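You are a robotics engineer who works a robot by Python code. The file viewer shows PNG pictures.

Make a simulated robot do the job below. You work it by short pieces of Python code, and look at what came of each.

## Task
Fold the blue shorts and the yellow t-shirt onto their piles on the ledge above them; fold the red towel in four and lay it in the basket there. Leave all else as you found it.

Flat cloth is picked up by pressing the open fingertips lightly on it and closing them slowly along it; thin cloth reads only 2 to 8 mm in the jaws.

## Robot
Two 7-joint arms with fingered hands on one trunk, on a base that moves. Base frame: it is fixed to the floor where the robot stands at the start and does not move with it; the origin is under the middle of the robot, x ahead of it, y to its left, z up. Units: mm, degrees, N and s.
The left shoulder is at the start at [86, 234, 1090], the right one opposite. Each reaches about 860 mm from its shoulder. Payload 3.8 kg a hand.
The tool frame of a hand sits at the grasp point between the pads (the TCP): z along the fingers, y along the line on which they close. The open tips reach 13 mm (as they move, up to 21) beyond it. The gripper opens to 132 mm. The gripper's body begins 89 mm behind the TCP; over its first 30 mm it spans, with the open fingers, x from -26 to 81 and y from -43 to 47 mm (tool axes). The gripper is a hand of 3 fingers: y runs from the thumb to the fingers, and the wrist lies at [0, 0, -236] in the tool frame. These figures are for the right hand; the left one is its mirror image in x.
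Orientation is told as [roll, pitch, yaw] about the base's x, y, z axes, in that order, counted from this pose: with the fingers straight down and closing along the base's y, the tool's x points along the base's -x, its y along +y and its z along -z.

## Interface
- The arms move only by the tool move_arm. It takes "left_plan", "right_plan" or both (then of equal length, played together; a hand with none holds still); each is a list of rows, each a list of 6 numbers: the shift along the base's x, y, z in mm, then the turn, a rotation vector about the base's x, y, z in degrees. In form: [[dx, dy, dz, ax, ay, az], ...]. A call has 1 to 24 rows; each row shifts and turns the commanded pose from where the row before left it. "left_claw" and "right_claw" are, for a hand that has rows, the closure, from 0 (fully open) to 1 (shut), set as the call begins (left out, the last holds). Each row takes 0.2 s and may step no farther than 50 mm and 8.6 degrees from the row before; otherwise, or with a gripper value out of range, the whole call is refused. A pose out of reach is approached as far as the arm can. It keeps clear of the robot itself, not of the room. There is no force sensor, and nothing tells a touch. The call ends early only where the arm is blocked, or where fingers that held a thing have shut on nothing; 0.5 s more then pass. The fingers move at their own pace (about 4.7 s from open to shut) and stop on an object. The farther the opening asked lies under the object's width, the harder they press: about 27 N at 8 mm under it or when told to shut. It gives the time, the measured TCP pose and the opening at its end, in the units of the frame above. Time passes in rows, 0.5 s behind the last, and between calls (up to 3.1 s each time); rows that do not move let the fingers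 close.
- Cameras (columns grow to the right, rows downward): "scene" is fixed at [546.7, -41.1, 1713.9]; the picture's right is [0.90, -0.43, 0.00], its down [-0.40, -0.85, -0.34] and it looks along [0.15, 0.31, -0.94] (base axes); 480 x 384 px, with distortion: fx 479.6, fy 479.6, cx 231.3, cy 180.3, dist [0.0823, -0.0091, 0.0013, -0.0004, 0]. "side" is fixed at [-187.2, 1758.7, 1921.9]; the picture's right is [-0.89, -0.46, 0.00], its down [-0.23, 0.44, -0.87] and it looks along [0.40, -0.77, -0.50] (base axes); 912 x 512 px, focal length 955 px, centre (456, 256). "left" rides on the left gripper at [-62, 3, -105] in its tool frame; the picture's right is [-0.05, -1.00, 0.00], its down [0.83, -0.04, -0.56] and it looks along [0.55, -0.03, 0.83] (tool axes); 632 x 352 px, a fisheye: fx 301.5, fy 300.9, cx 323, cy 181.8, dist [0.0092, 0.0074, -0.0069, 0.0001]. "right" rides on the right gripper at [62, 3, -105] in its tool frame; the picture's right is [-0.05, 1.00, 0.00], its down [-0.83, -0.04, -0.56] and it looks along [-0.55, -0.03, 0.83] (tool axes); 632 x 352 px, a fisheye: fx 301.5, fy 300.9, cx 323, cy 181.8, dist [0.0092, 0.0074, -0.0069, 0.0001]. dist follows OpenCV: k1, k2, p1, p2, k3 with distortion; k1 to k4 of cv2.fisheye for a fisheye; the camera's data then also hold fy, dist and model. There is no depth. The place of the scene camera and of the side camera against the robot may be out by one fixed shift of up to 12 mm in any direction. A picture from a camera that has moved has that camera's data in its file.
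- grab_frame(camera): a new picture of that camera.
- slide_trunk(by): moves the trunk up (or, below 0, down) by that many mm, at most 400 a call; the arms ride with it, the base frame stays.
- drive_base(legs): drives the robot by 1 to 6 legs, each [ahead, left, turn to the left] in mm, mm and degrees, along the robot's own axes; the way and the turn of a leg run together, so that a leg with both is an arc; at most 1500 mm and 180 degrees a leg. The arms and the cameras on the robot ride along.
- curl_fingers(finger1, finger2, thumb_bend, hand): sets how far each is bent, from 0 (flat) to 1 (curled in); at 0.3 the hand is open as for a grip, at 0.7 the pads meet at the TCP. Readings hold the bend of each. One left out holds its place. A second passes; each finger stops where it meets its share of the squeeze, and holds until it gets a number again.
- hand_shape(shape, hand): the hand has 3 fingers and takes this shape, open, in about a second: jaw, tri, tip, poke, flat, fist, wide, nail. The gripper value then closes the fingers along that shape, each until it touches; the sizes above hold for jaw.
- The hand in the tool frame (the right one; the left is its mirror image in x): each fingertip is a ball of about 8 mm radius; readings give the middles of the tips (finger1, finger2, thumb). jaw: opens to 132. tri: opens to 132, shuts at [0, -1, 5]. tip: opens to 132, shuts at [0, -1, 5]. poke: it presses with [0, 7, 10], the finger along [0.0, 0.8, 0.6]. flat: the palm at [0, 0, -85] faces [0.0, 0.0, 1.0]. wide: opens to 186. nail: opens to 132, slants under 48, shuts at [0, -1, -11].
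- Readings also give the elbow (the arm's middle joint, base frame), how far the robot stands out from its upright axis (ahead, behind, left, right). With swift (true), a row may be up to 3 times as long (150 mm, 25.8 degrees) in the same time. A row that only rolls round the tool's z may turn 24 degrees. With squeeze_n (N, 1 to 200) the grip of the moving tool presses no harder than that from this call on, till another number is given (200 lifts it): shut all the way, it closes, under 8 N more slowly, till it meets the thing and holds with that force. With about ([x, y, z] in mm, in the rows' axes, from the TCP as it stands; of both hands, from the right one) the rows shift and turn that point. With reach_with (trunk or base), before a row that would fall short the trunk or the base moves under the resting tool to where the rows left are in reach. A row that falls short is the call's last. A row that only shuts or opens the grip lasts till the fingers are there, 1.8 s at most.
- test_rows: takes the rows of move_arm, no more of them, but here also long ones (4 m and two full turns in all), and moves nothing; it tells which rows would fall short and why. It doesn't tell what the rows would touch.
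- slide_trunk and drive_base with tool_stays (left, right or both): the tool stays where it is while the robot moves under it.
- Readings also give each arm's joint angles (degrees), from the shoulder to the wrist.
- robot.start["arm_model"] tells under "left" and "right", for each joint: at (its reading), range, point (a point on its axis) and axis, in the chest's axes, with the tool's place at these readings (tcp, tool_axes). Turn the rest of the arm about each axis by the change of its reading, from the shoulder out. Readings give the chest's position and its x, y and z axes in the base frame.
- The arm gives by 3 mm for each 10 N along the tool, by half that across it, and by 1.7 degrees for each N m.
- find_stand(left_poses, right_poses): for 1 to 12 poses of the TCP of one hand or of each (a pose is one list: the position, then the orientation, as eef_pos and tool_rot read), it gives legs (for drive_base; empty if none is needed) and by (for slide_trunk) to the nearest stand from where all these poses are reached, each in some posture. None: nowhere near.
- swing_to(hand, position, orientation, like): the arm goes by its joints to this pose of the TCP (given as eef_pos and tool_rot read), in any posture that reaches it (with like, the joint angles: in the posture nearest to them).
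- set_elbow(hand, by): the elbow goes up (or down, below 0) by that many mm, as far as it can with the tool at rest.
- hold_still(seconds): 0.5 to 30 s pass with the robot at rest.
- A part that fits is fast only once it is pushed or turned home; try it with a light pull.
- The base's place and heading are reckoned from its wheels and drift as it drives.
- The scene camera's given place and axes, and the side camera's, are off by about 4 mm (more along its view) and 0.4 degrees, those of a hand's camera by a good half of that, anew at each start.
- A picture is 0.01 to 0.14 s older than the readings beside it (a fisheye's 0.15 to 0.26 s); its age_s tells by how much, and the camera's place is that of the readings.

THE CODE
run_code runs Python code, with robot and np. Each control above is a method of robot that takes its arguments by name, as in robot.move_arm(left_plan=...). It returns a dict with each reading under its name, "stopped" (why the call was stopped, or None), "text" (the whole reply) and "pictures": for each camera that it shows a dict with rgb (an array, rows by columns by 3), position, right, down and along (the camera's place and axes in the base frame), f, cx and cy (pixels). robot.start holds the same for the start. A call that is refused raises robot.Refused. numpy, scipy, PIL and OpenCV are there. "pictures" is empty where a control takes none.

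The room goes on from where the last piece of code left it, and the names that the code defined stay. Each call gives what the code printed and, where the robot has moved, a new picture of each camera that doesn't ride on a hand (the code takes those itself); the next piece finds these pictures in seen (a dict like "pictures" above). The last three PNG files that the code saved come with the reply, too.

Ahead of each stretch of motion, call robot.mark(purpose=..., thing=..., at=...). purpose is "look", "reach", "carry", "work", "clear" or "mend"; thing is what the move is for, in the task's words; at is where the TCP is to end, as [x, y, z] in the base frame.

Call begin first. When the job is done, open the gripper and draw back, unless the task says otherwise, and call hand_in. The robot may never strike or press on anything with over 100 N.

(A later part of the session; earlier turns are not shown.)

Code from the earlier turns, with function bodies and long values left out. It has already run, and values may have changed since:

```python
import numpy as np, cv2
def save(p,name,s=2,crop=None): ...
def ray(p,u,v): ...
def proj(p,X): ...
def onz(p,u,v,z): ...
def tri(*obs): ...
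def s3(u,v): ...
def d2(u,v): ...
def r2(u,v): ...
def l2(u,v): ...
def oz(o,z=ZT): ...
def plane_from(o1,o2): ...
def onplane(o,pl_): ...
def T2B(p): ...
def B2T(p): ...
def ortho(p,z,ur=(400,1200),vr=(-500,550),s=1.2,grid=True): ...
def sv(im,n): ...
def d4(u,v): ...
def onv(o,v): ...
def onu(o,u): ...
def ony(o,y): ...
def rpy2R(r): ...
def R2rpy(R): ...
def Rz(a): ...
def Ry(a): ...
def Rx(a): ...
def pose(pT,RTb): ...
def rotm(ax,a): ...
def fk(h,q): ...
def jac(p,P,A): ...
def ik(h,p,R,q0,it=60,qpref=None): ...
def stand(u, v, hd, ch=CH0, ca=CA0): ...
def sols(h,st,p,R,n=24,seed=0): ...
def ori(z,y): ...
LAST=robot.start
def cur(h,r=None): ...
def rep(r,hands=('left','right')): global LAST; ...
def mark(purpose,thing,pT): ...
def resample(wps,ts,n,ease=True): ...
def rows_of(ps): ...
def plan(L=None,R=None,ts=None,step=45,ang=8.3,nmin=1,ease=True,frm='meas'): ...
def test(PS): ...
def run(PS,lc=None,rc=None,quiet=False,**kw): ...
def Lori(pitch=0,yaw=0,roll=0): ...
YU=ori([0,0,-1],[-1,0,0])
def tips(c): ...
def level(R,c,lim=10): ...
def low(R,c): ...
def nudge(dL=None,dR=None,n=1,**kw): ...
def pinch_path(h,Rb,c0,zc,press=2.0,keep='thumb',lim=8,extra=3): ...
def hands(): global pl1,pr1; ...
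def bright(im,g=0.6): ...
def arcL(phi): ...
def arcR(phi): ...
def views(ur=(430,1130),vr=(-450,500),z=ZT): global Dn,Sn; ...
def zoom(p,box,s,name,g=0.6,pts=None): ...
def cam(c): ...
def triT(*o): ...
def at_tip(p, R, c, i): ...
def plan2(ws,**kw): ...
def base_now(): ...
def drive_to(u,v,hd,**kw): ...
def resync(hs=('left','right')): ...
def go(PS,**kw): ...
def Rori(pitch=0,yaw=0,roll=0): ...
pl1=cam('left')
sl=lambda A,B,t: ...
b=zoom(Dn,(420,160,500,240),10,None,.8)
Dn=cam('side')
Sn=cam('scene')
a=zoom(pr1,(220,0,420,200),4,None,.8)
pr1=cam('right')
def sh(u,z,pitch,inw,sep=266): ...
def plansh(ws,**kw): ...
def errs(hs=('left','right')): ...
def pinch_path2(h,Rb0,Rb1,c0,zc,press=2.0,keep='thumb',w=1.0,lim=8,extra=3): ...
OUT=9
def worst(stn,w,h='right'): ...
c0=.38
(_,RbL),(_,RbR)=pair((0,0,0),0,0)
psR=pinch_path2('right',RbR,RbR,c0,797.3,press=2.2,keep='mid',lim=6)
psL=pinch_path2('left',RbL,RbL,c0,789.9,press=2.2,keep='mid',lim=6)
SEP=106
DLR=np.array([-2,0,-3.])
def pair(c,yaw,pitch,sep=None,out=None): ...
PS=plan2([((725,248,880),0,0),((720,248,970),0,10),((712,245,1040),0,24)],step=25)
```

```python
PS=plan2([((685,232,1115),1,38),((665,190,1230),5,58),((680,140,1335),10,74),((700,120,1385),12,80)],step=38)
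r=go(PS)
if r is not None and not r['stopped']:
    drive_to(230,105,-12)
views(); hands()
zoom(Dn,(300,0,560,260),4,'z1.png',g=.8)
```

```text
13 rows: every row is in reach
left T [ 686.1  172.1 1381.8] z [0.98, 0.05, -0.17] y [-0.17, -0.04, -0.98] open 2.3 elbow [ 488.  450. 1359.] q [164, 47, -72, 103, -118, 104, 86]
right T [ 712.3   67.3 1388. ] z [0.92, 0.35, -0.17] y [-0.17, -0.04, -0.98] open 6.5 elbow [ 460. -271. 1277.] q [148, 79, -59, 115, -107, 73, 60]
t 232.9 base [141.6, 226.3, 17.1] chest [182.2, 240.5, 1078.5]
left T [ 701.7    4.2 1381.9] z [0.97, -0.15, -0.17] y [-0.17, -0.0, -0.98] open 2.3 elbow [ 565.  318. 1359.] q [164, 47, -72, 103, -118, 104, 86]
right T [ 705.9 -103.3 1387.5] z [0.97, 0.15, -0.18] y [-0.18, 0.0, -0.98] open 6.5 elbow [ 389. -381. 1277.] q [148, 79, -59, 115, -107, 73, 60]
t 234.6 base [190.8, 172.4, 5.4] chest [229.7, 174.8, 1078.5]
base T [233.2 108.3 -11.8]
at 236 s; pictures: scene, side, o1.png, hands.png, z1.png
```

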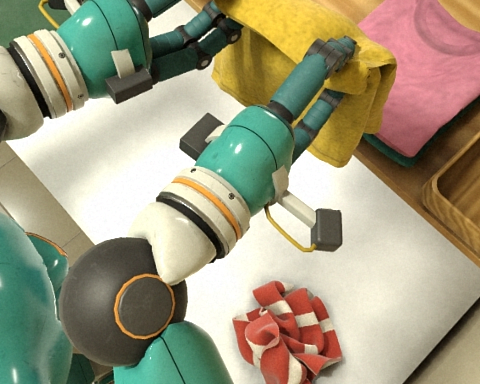

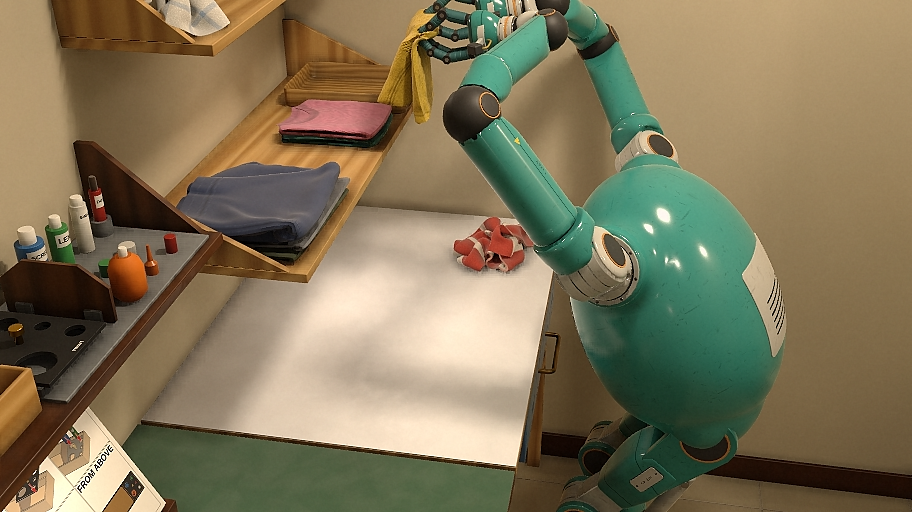

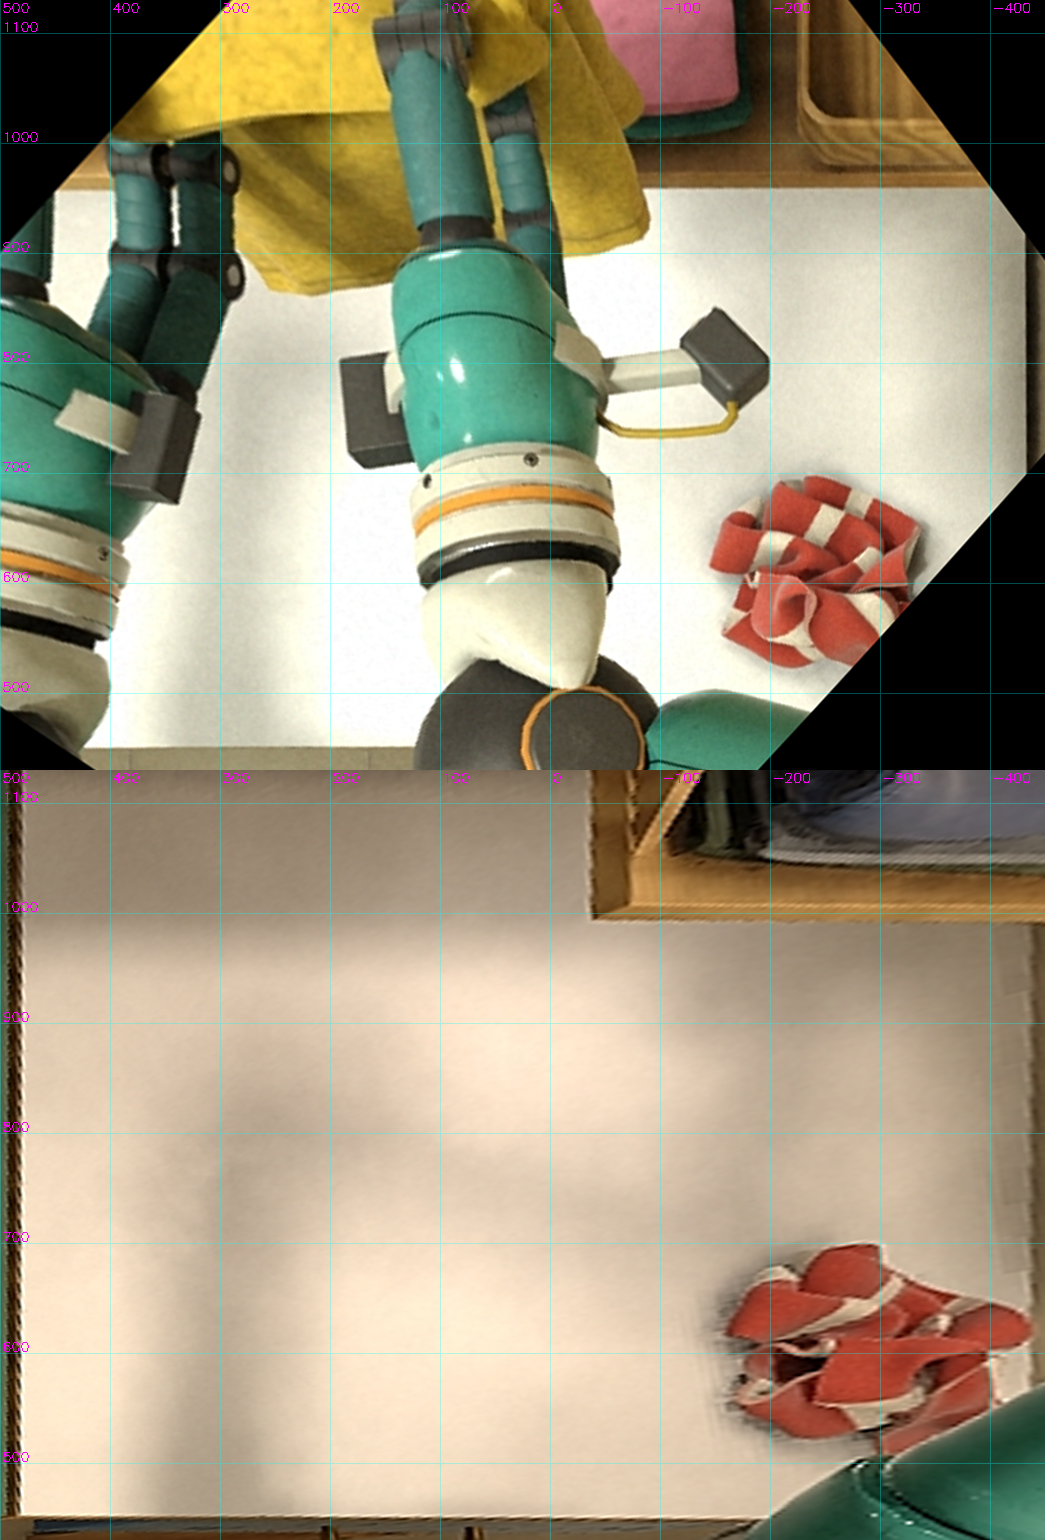

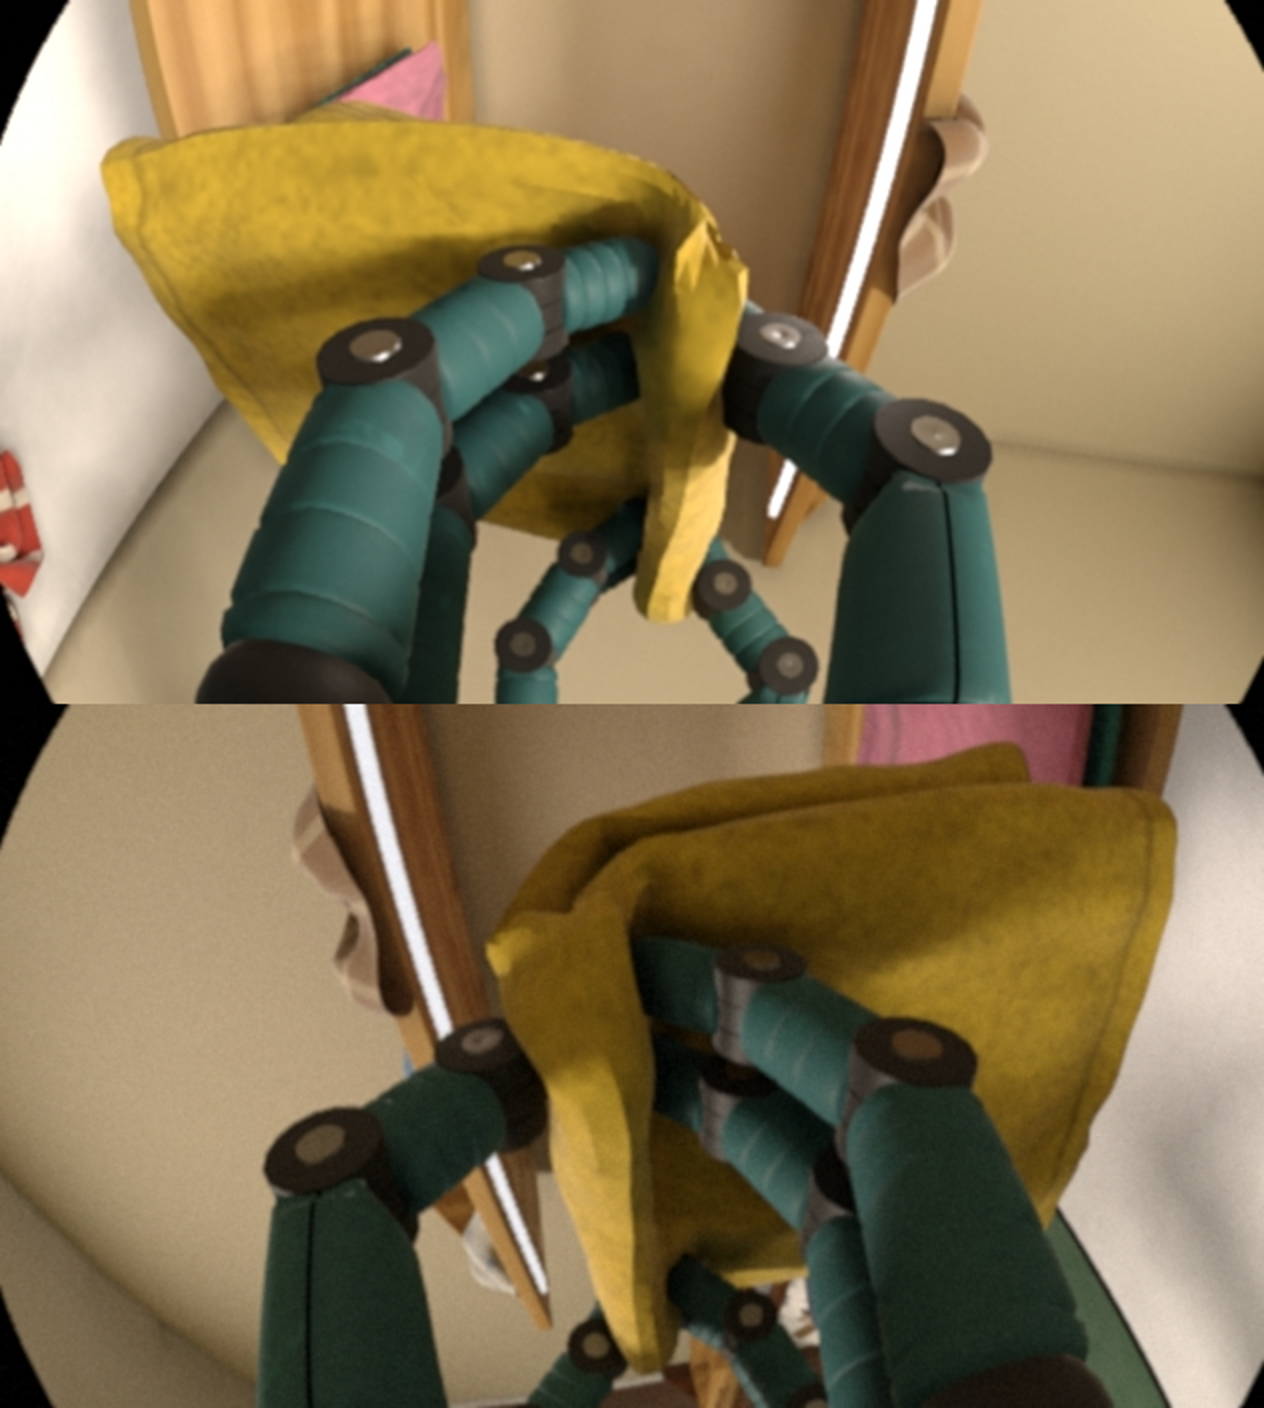

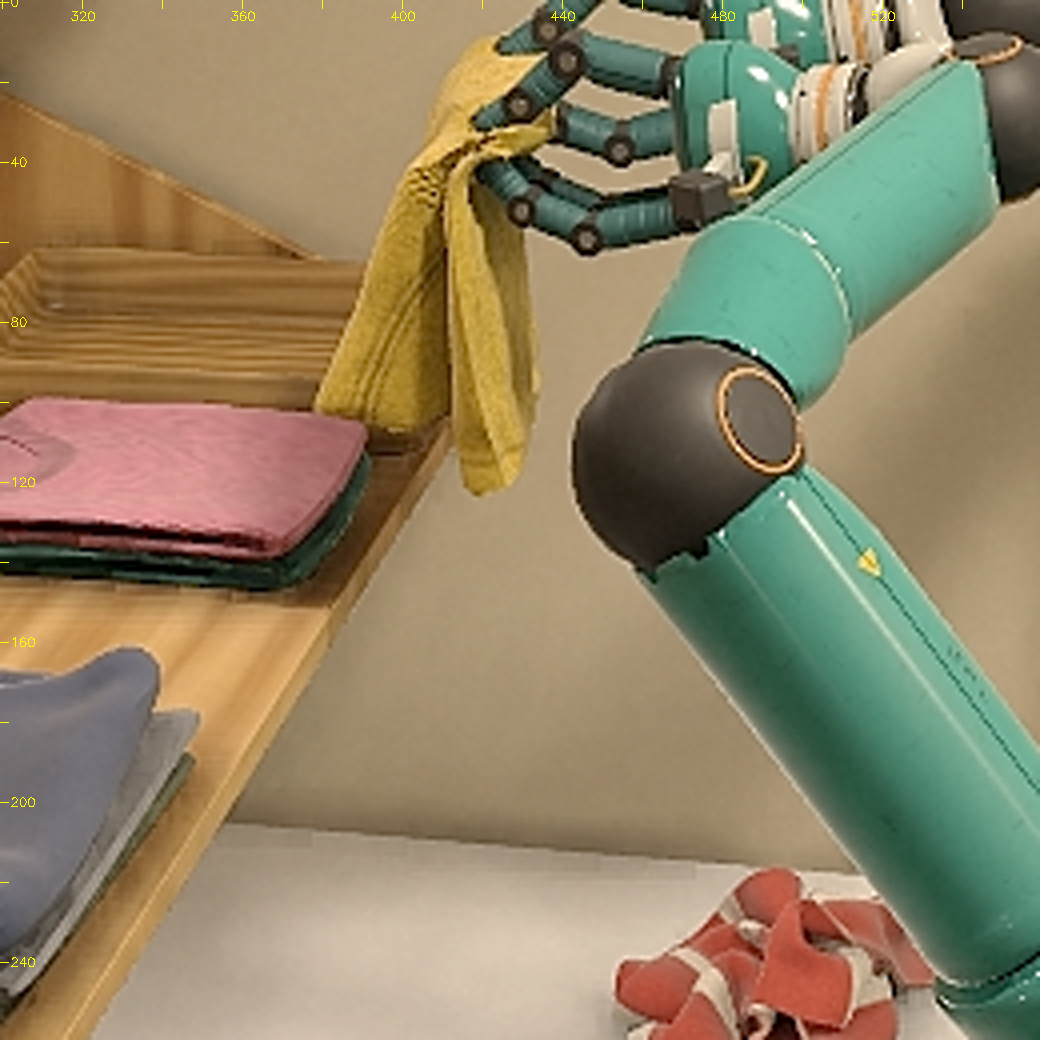

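```python
print('hem left',triT((Dn,419,123),(pl1,54,80)))
print('hem right',triT((Sn,345,167),(pr1,584,48)))
print('shoulder right',triT((Sn,380,136),(pr1,508,22)))
print('shoulder left', B2T(onv(Dn,378,102,30)).round(0) if True else '')
pts=[]
for h in('left','right'):
    p,R=cur(h); pts+=list(p+np.array(LAST[h+'_fingertips'])@R.T)+[p-236*R[:,2], p+R@np.array([62*(1 if h=='right' else -1),3,-105])]
zoom(Sn,(0,0,480,384),2.5,'z2.png',g=1,pts=pts)
zoom(Dn,(380,0,560,130),6,'z1.png',g=.8,pts=pts)
pile=np.array([[812,-8,1172],[812,-183,1172],[1030,-183,1172],[1030,-8,1172]])
a=zoom(pl1,(0,0,632,352),2,None,g=.8,pts=pile); b=zoom(pr1,(0,0,632,352),2,None,g=.8,pts=pile); sv(np.vstack([a,b]),'hands.png')
```

```text
hem left (array([ 706.,   37., 1228.]), [3.1, 3.1])
hem right (array([ 747., -141., 1190.]), [1.0, 1.0])
shoulder right (array([ 771., -147., 1252.]), [0.9, 0.9])
Traceback (most recent call last):
  File "code99", line 5, in <module>
    print('shoulder left', B2T(onv(Dn,378,102,30)).round(0) if True else '')
                               ~~~^^^^^^^^^^^^^^^
TypeError: onv() takes 2 positional arguments but 4 were given
at 236 s; pictures: none, as the robot has not moved
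```

```python
def onV(p,x,y,v):
    a=B2T(onz(p,x,y,1000.)); b=B2T(onz(p,x,y,1300.)); return (a+(b-a)*(v-a[1])/(b[1]-a[1])).round(0)
print('shoulder left',onV(Dn,378,102,25),'hem left',onV(Dn,419,123,30))
pts=[]
for h in('left','right'):
    p,R=cur(h); pts+=list(p+np.array(LAST[h+'_fingertips'])@R.T)+[p-236*R[:,2], p+R@np.array([62*(1 if h=='right' else -1),3,-105])]
zoom(Sn,(0,0,480,384),2.5,'z2.png',g=1,pts=pts)
zoom(Dn,(380,0,560,130),6,'z1.png',g=.8,pts=pts)
pile=np.array([[812,-8,1172],[812,-183,1172],[1030,-183,1172],[1030,-8,1172]])
a=zoom(pl1,(0,0,632,352),2,None,g=.8,pts=pile); b=zoom(pr1,(0,0,632,352),2,None,g=.8,pts=pile); sv(np.vstack([a,b]),'hands.png')
```

```text
shoulder left [ 792.   25. 1262.] hem left [ 710.   30. 1226.]
at 236 s; pictures: z2.png, z1.png, hands.png
```

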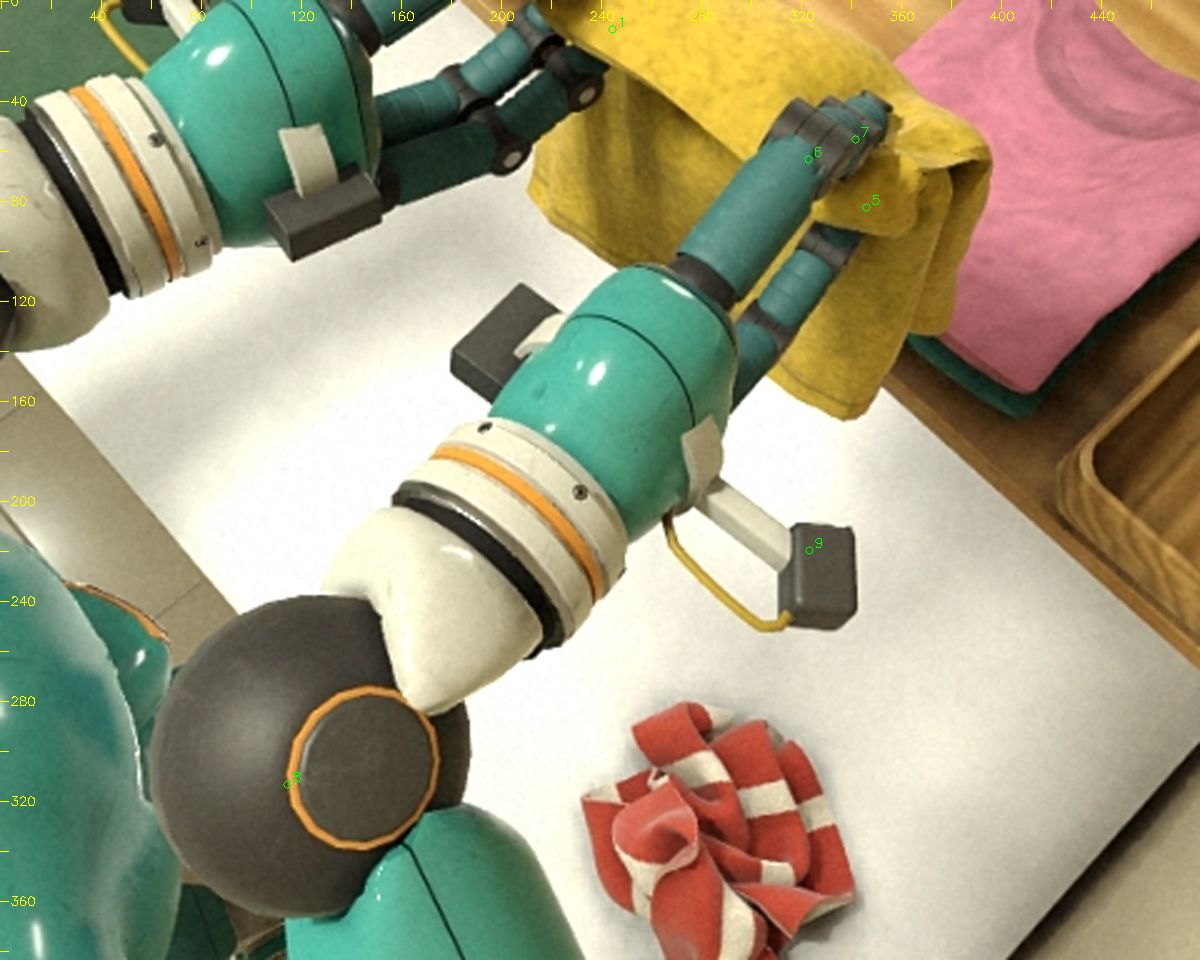

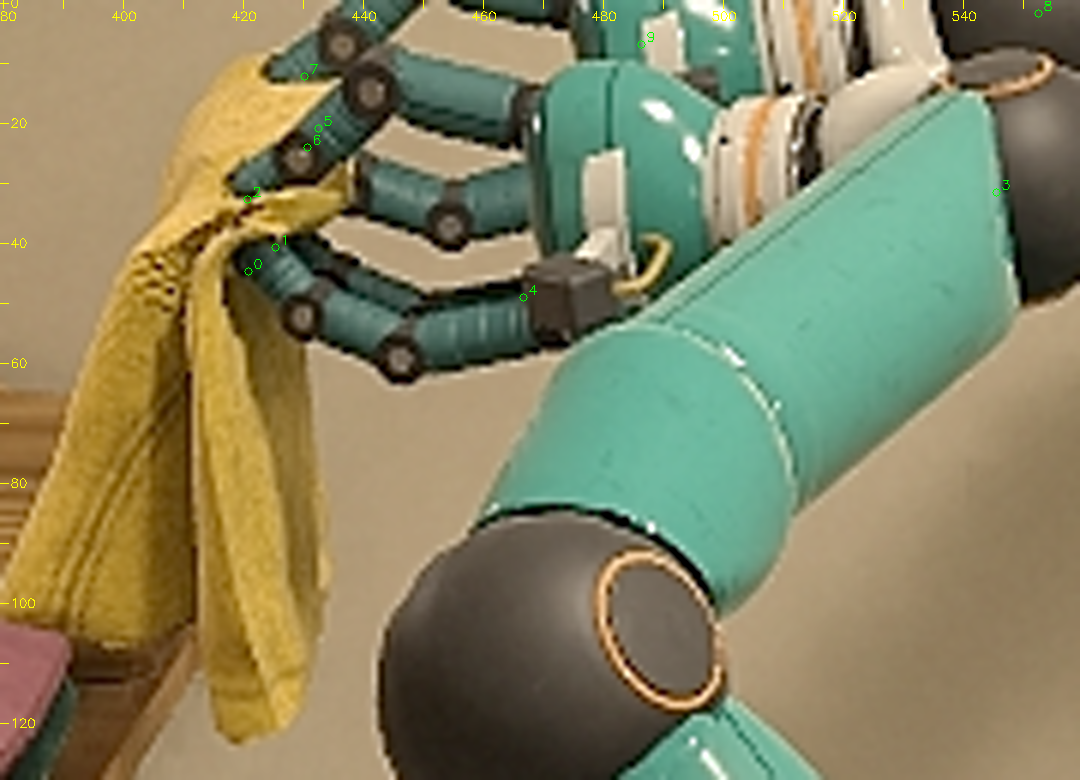

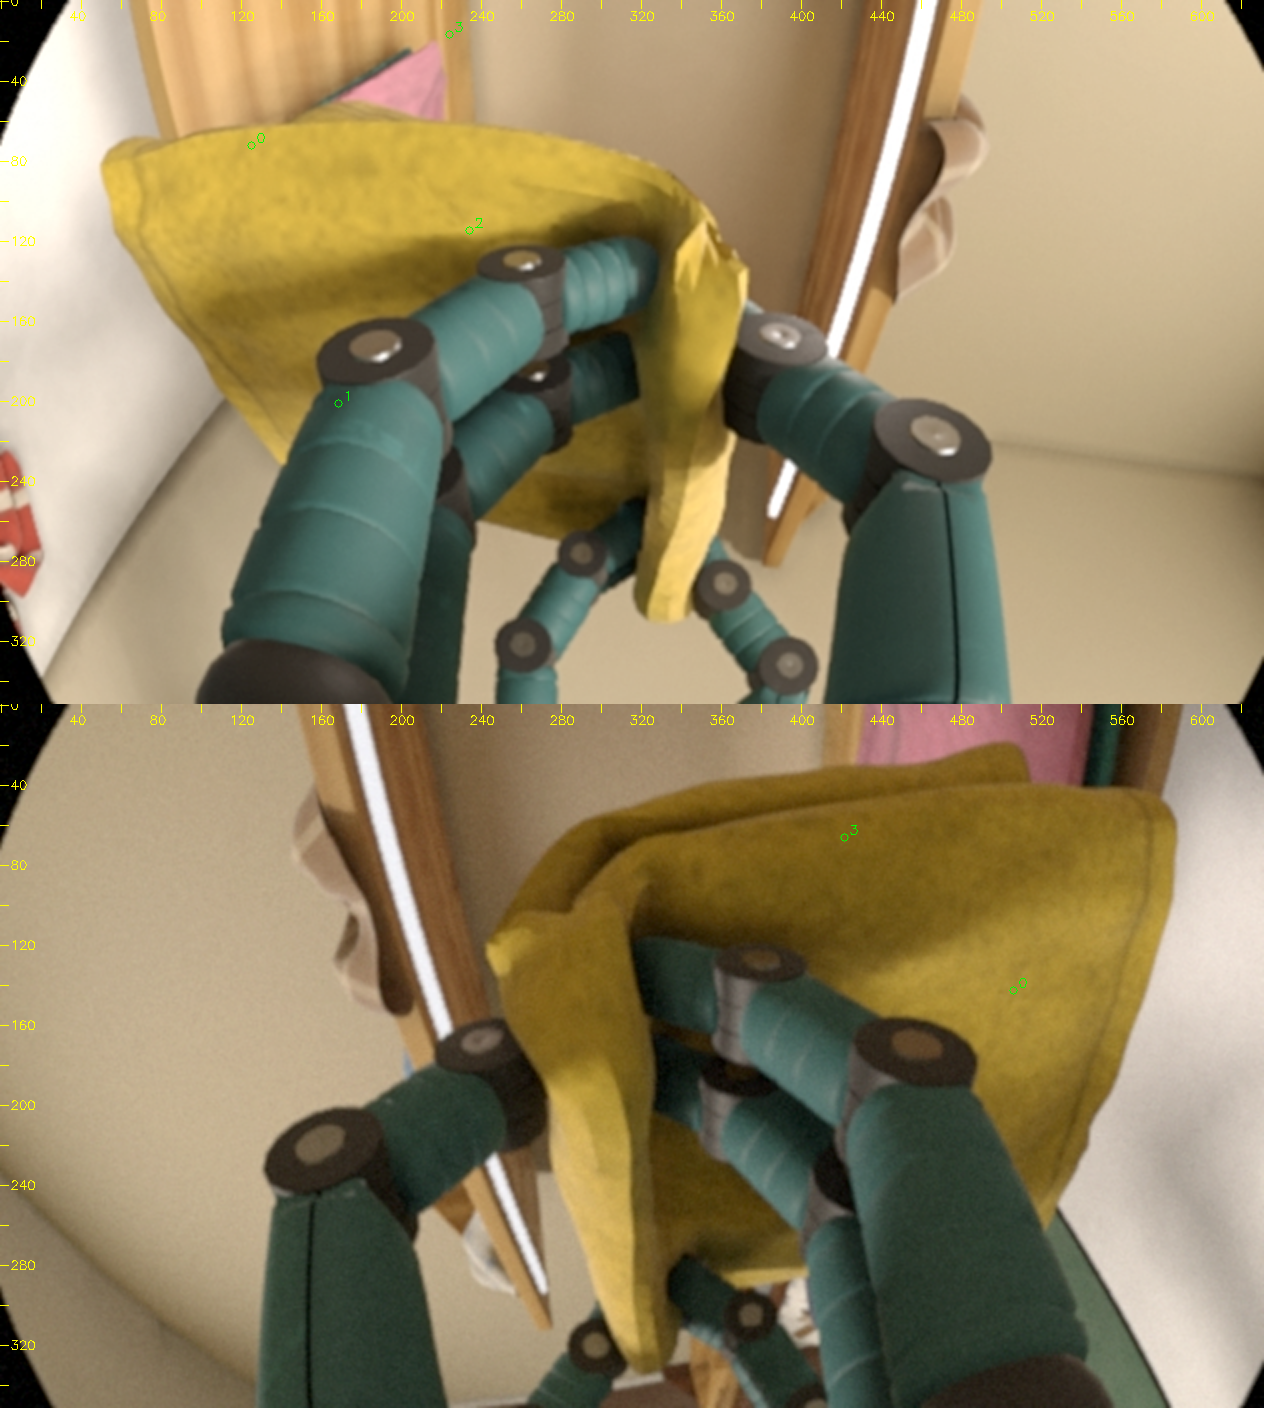

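```python
VP=-90
PS=plan2([((850,-82,1382),0,81),((990,VP,1374),0,82),((1034,VP,1362),0,82),((1030,VP,1338),0,81),((998,VP,1321),0,79)],step=32)
r=go(PS)
views(); hands()
zoom(Dn,(220,0,480,180),4.5,'z1.png',g=.8)
```

```text
17 rows: every row is in reach
left T [ 996.5  -35.9 1318.5] z [0.97, -0.16, -0.18] y [-0.19, -0.0, -0.98] open 2.3 elbow [ 638.  253. 1262.] q [143, 35, -80, 57, -135, 64, 67]
right T [ 999.6 -141.1 1325.1] z [0.97, 0.15, -0.19] y [-0.19, 0.0, -0.98] open 6.5 elbow [ 527. -282. 1231.] q [134, 51, -67, 58, -110, 42, 29]
t 240.7 base [191.0, 172.3, 5.4] chest [229.5, 175.4, 1078.7]
at 241 s; pictures: scene, side, o1.png, hands.png, z1.png
```

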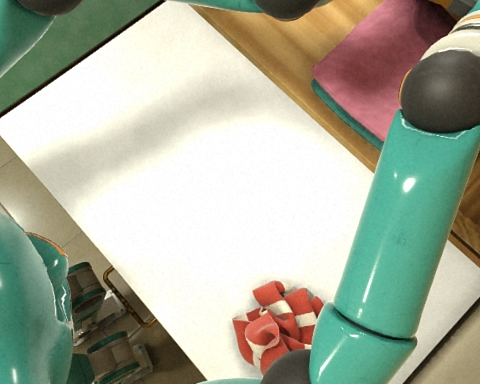

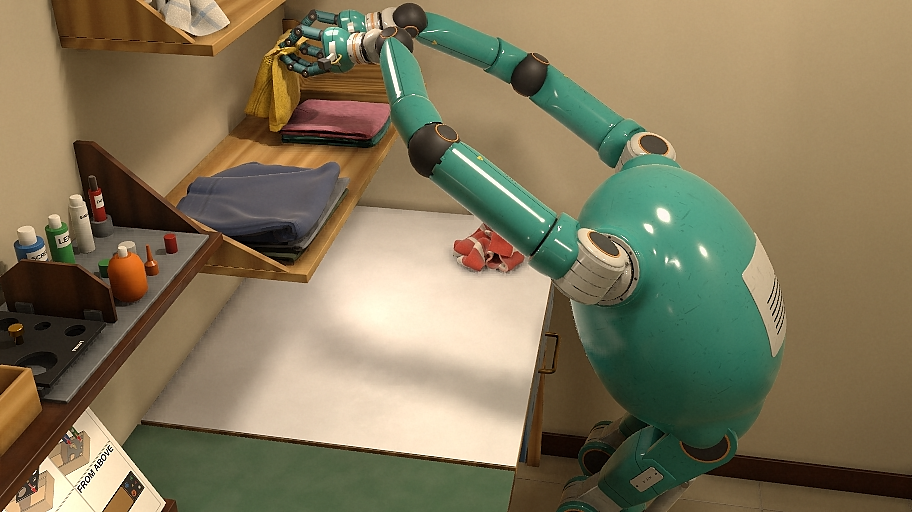

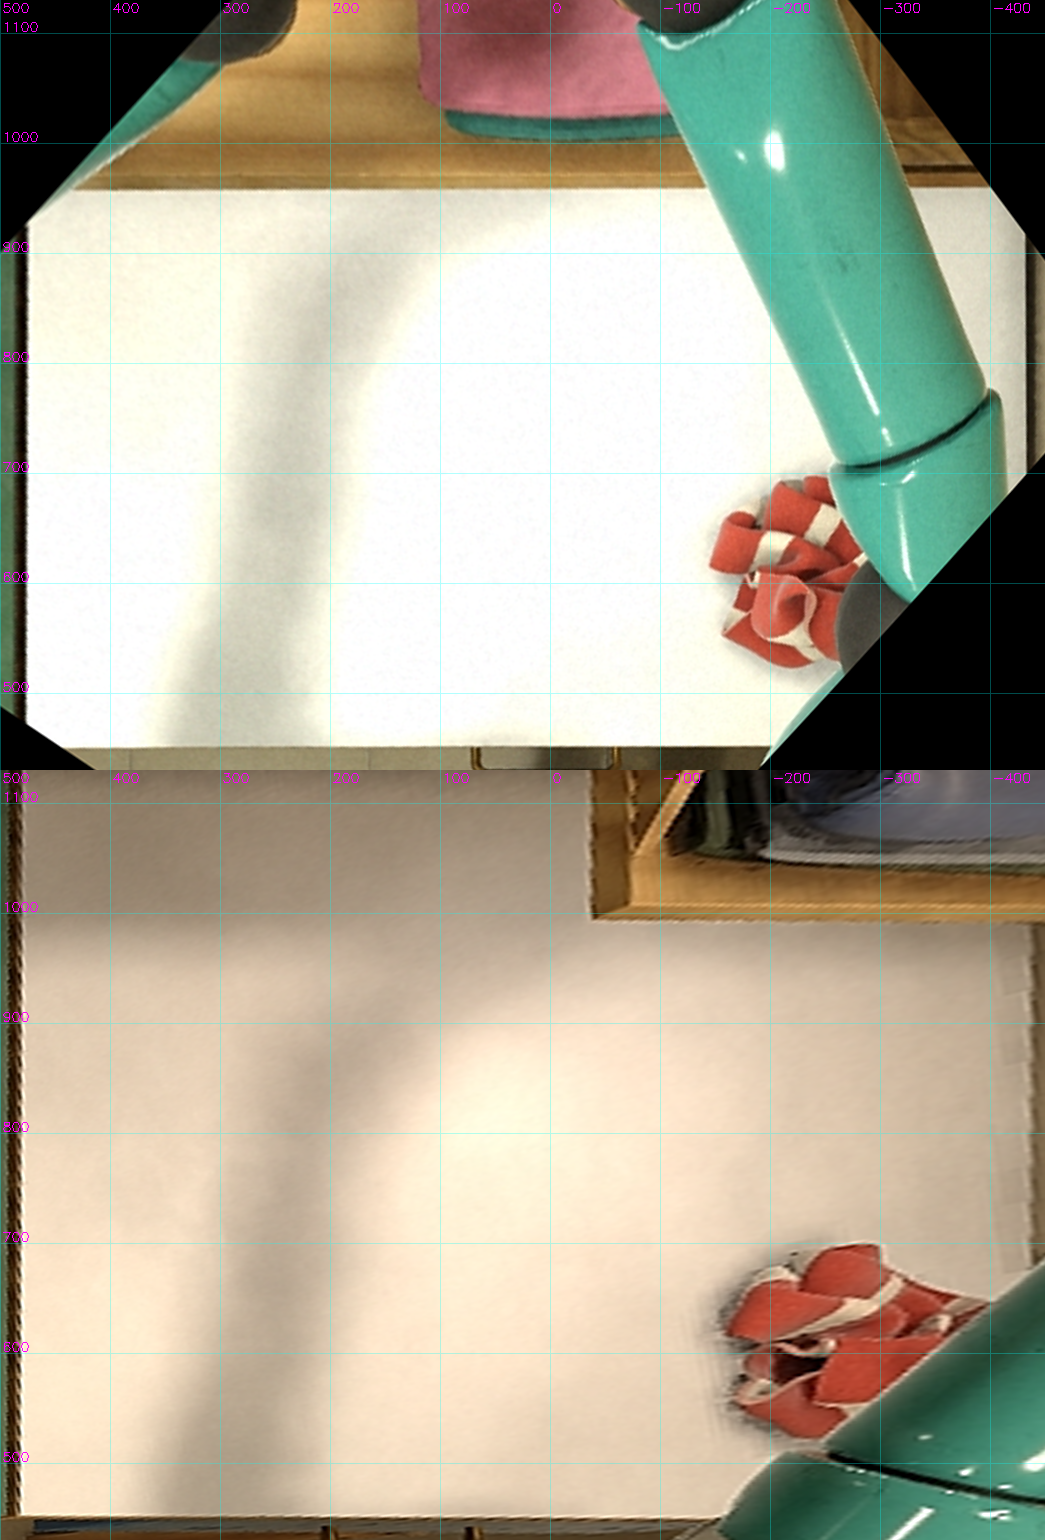

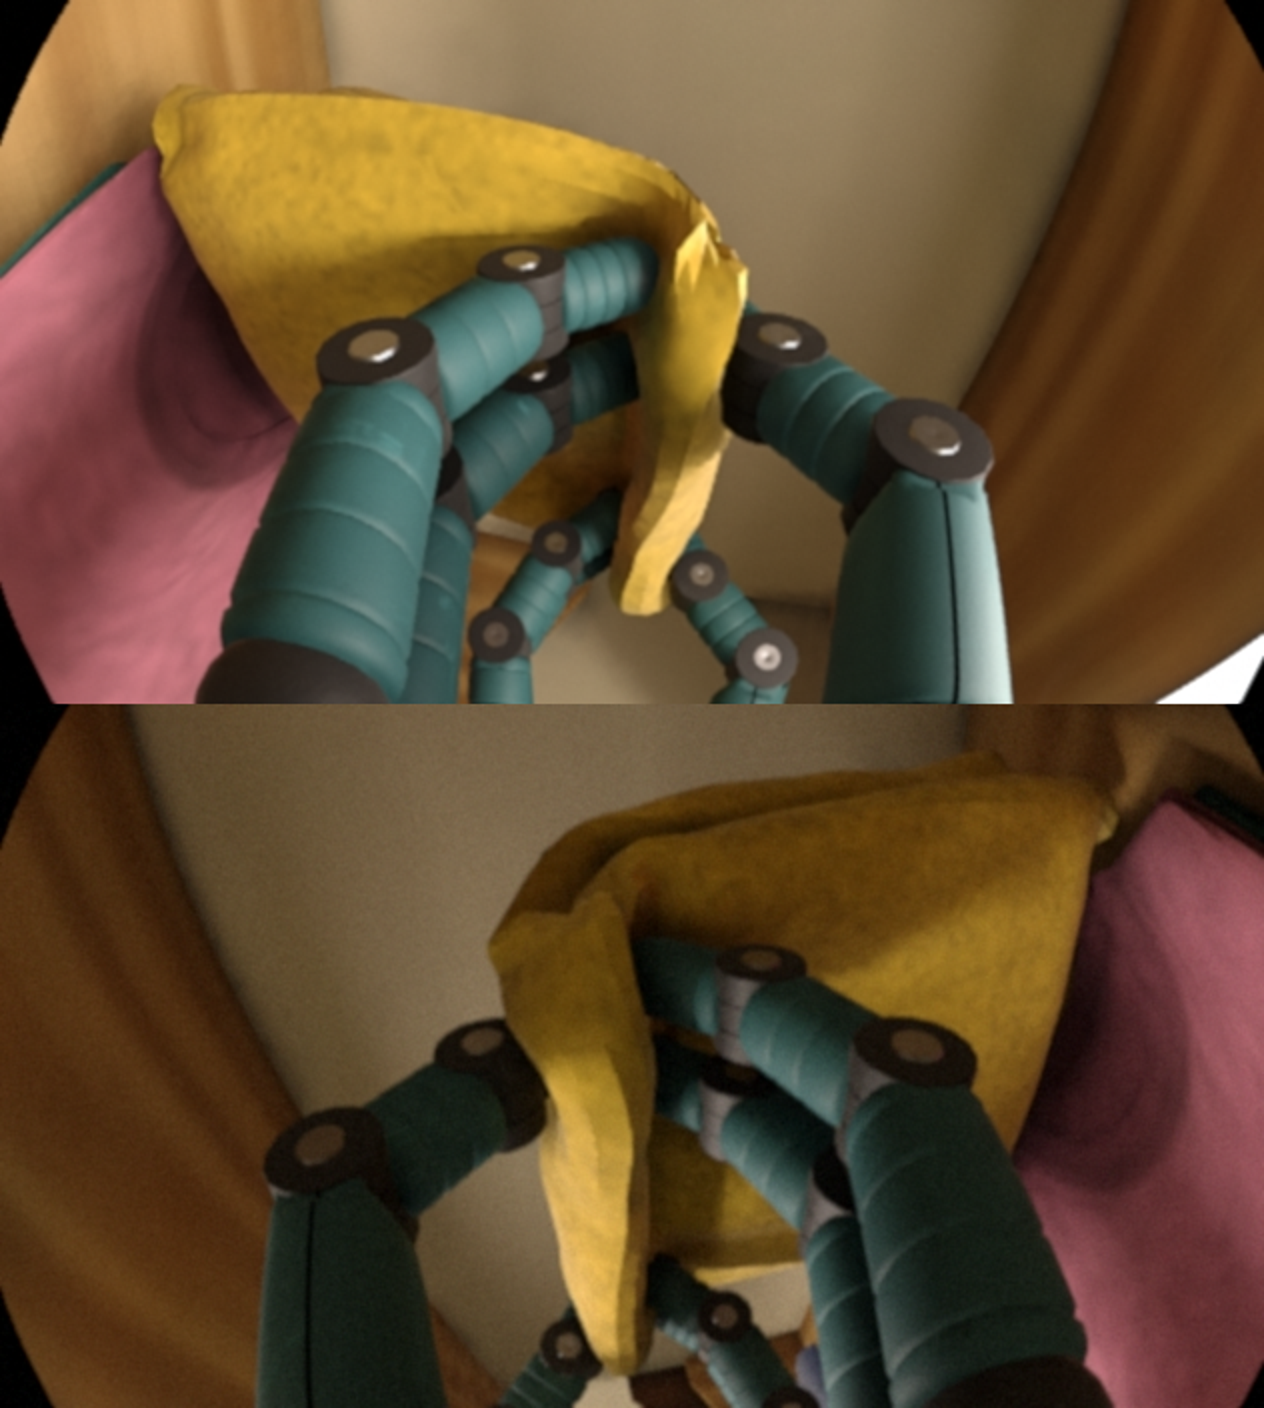

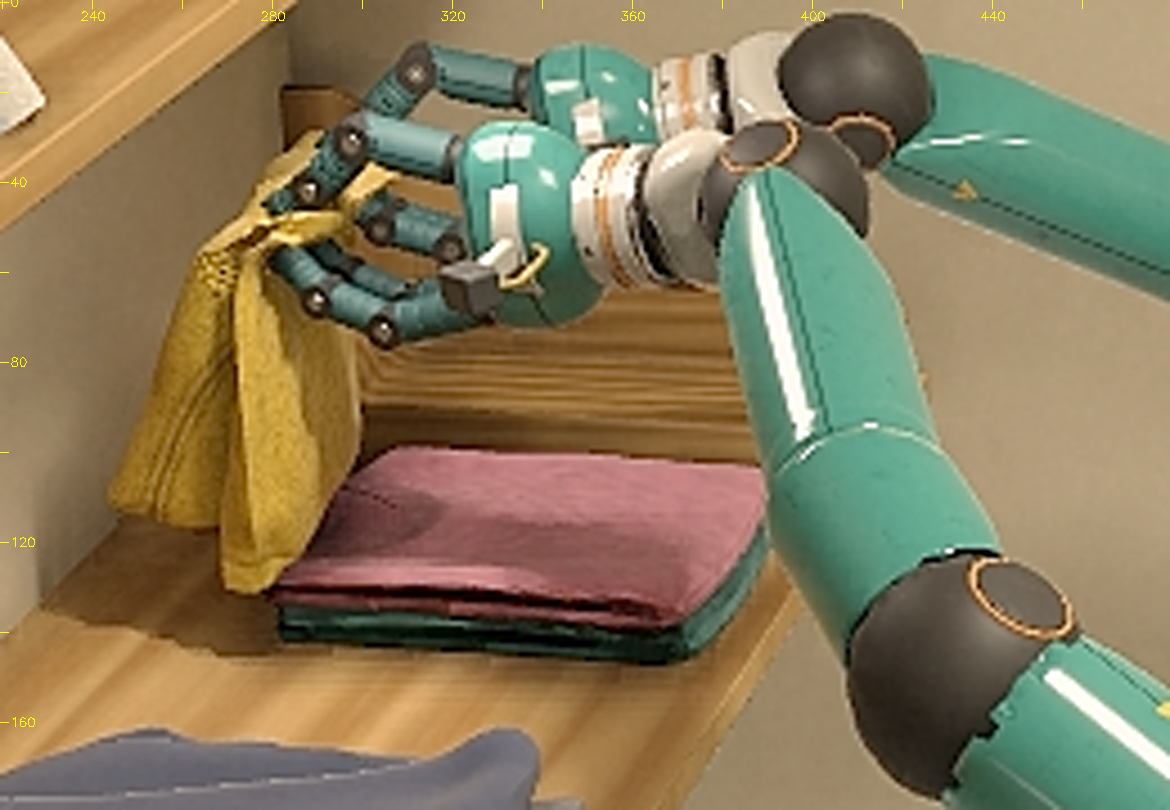

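```python
PS=plan2([((958,VP,1309),0,77),((914,VP,1279),0,72),((875,VP,1240),0,64),((847,VP,1204),0,56)],step=20)
r=go(PS); errs()
views(); hands()
zoom(Dn,(240,20,500,200),4.5,'z1.png',g=.8)
```

```text
13 rows: every row is in reach
left T [ 844.9  -36.2 1201.4] z [0.82, -0.16, -0.55] y [-0.56, 0.0, -0.83] open 2.1 elbow [ 644.  292. 1263.] q [142, 42, -74, 89, -117, 90, 83]
right T [ 848.9 -141.7 1207.4] z [0.82, 0.15, -0.55] y [-0.56, -0.0, -0.83] open 6.2 elbow [ 456. -370. 1224.] q [131, 71, -67, 97, -100, 65, 46]
t 244.9 base [191.0, 172.3, 5.4] chest [229.5, 175.3, 1078.5]
left err [-0.1  0.8  0.4] underside 1186.7 [[-11.1, 4.1, 4.1], [12.2, 3.1, 5.4], [0.2, -16.1, 5.0]] 2.1
right err [-0.1  1.3  0.4] underside 1195.0 [[12.8, 1.1, 4.4], [-11.6, 0.3, 5.8], [-0.7, -17.9, 4.2]] 6.2
at 247 s; pictures: scene, side, o1.png, hands.png, z1.png
```

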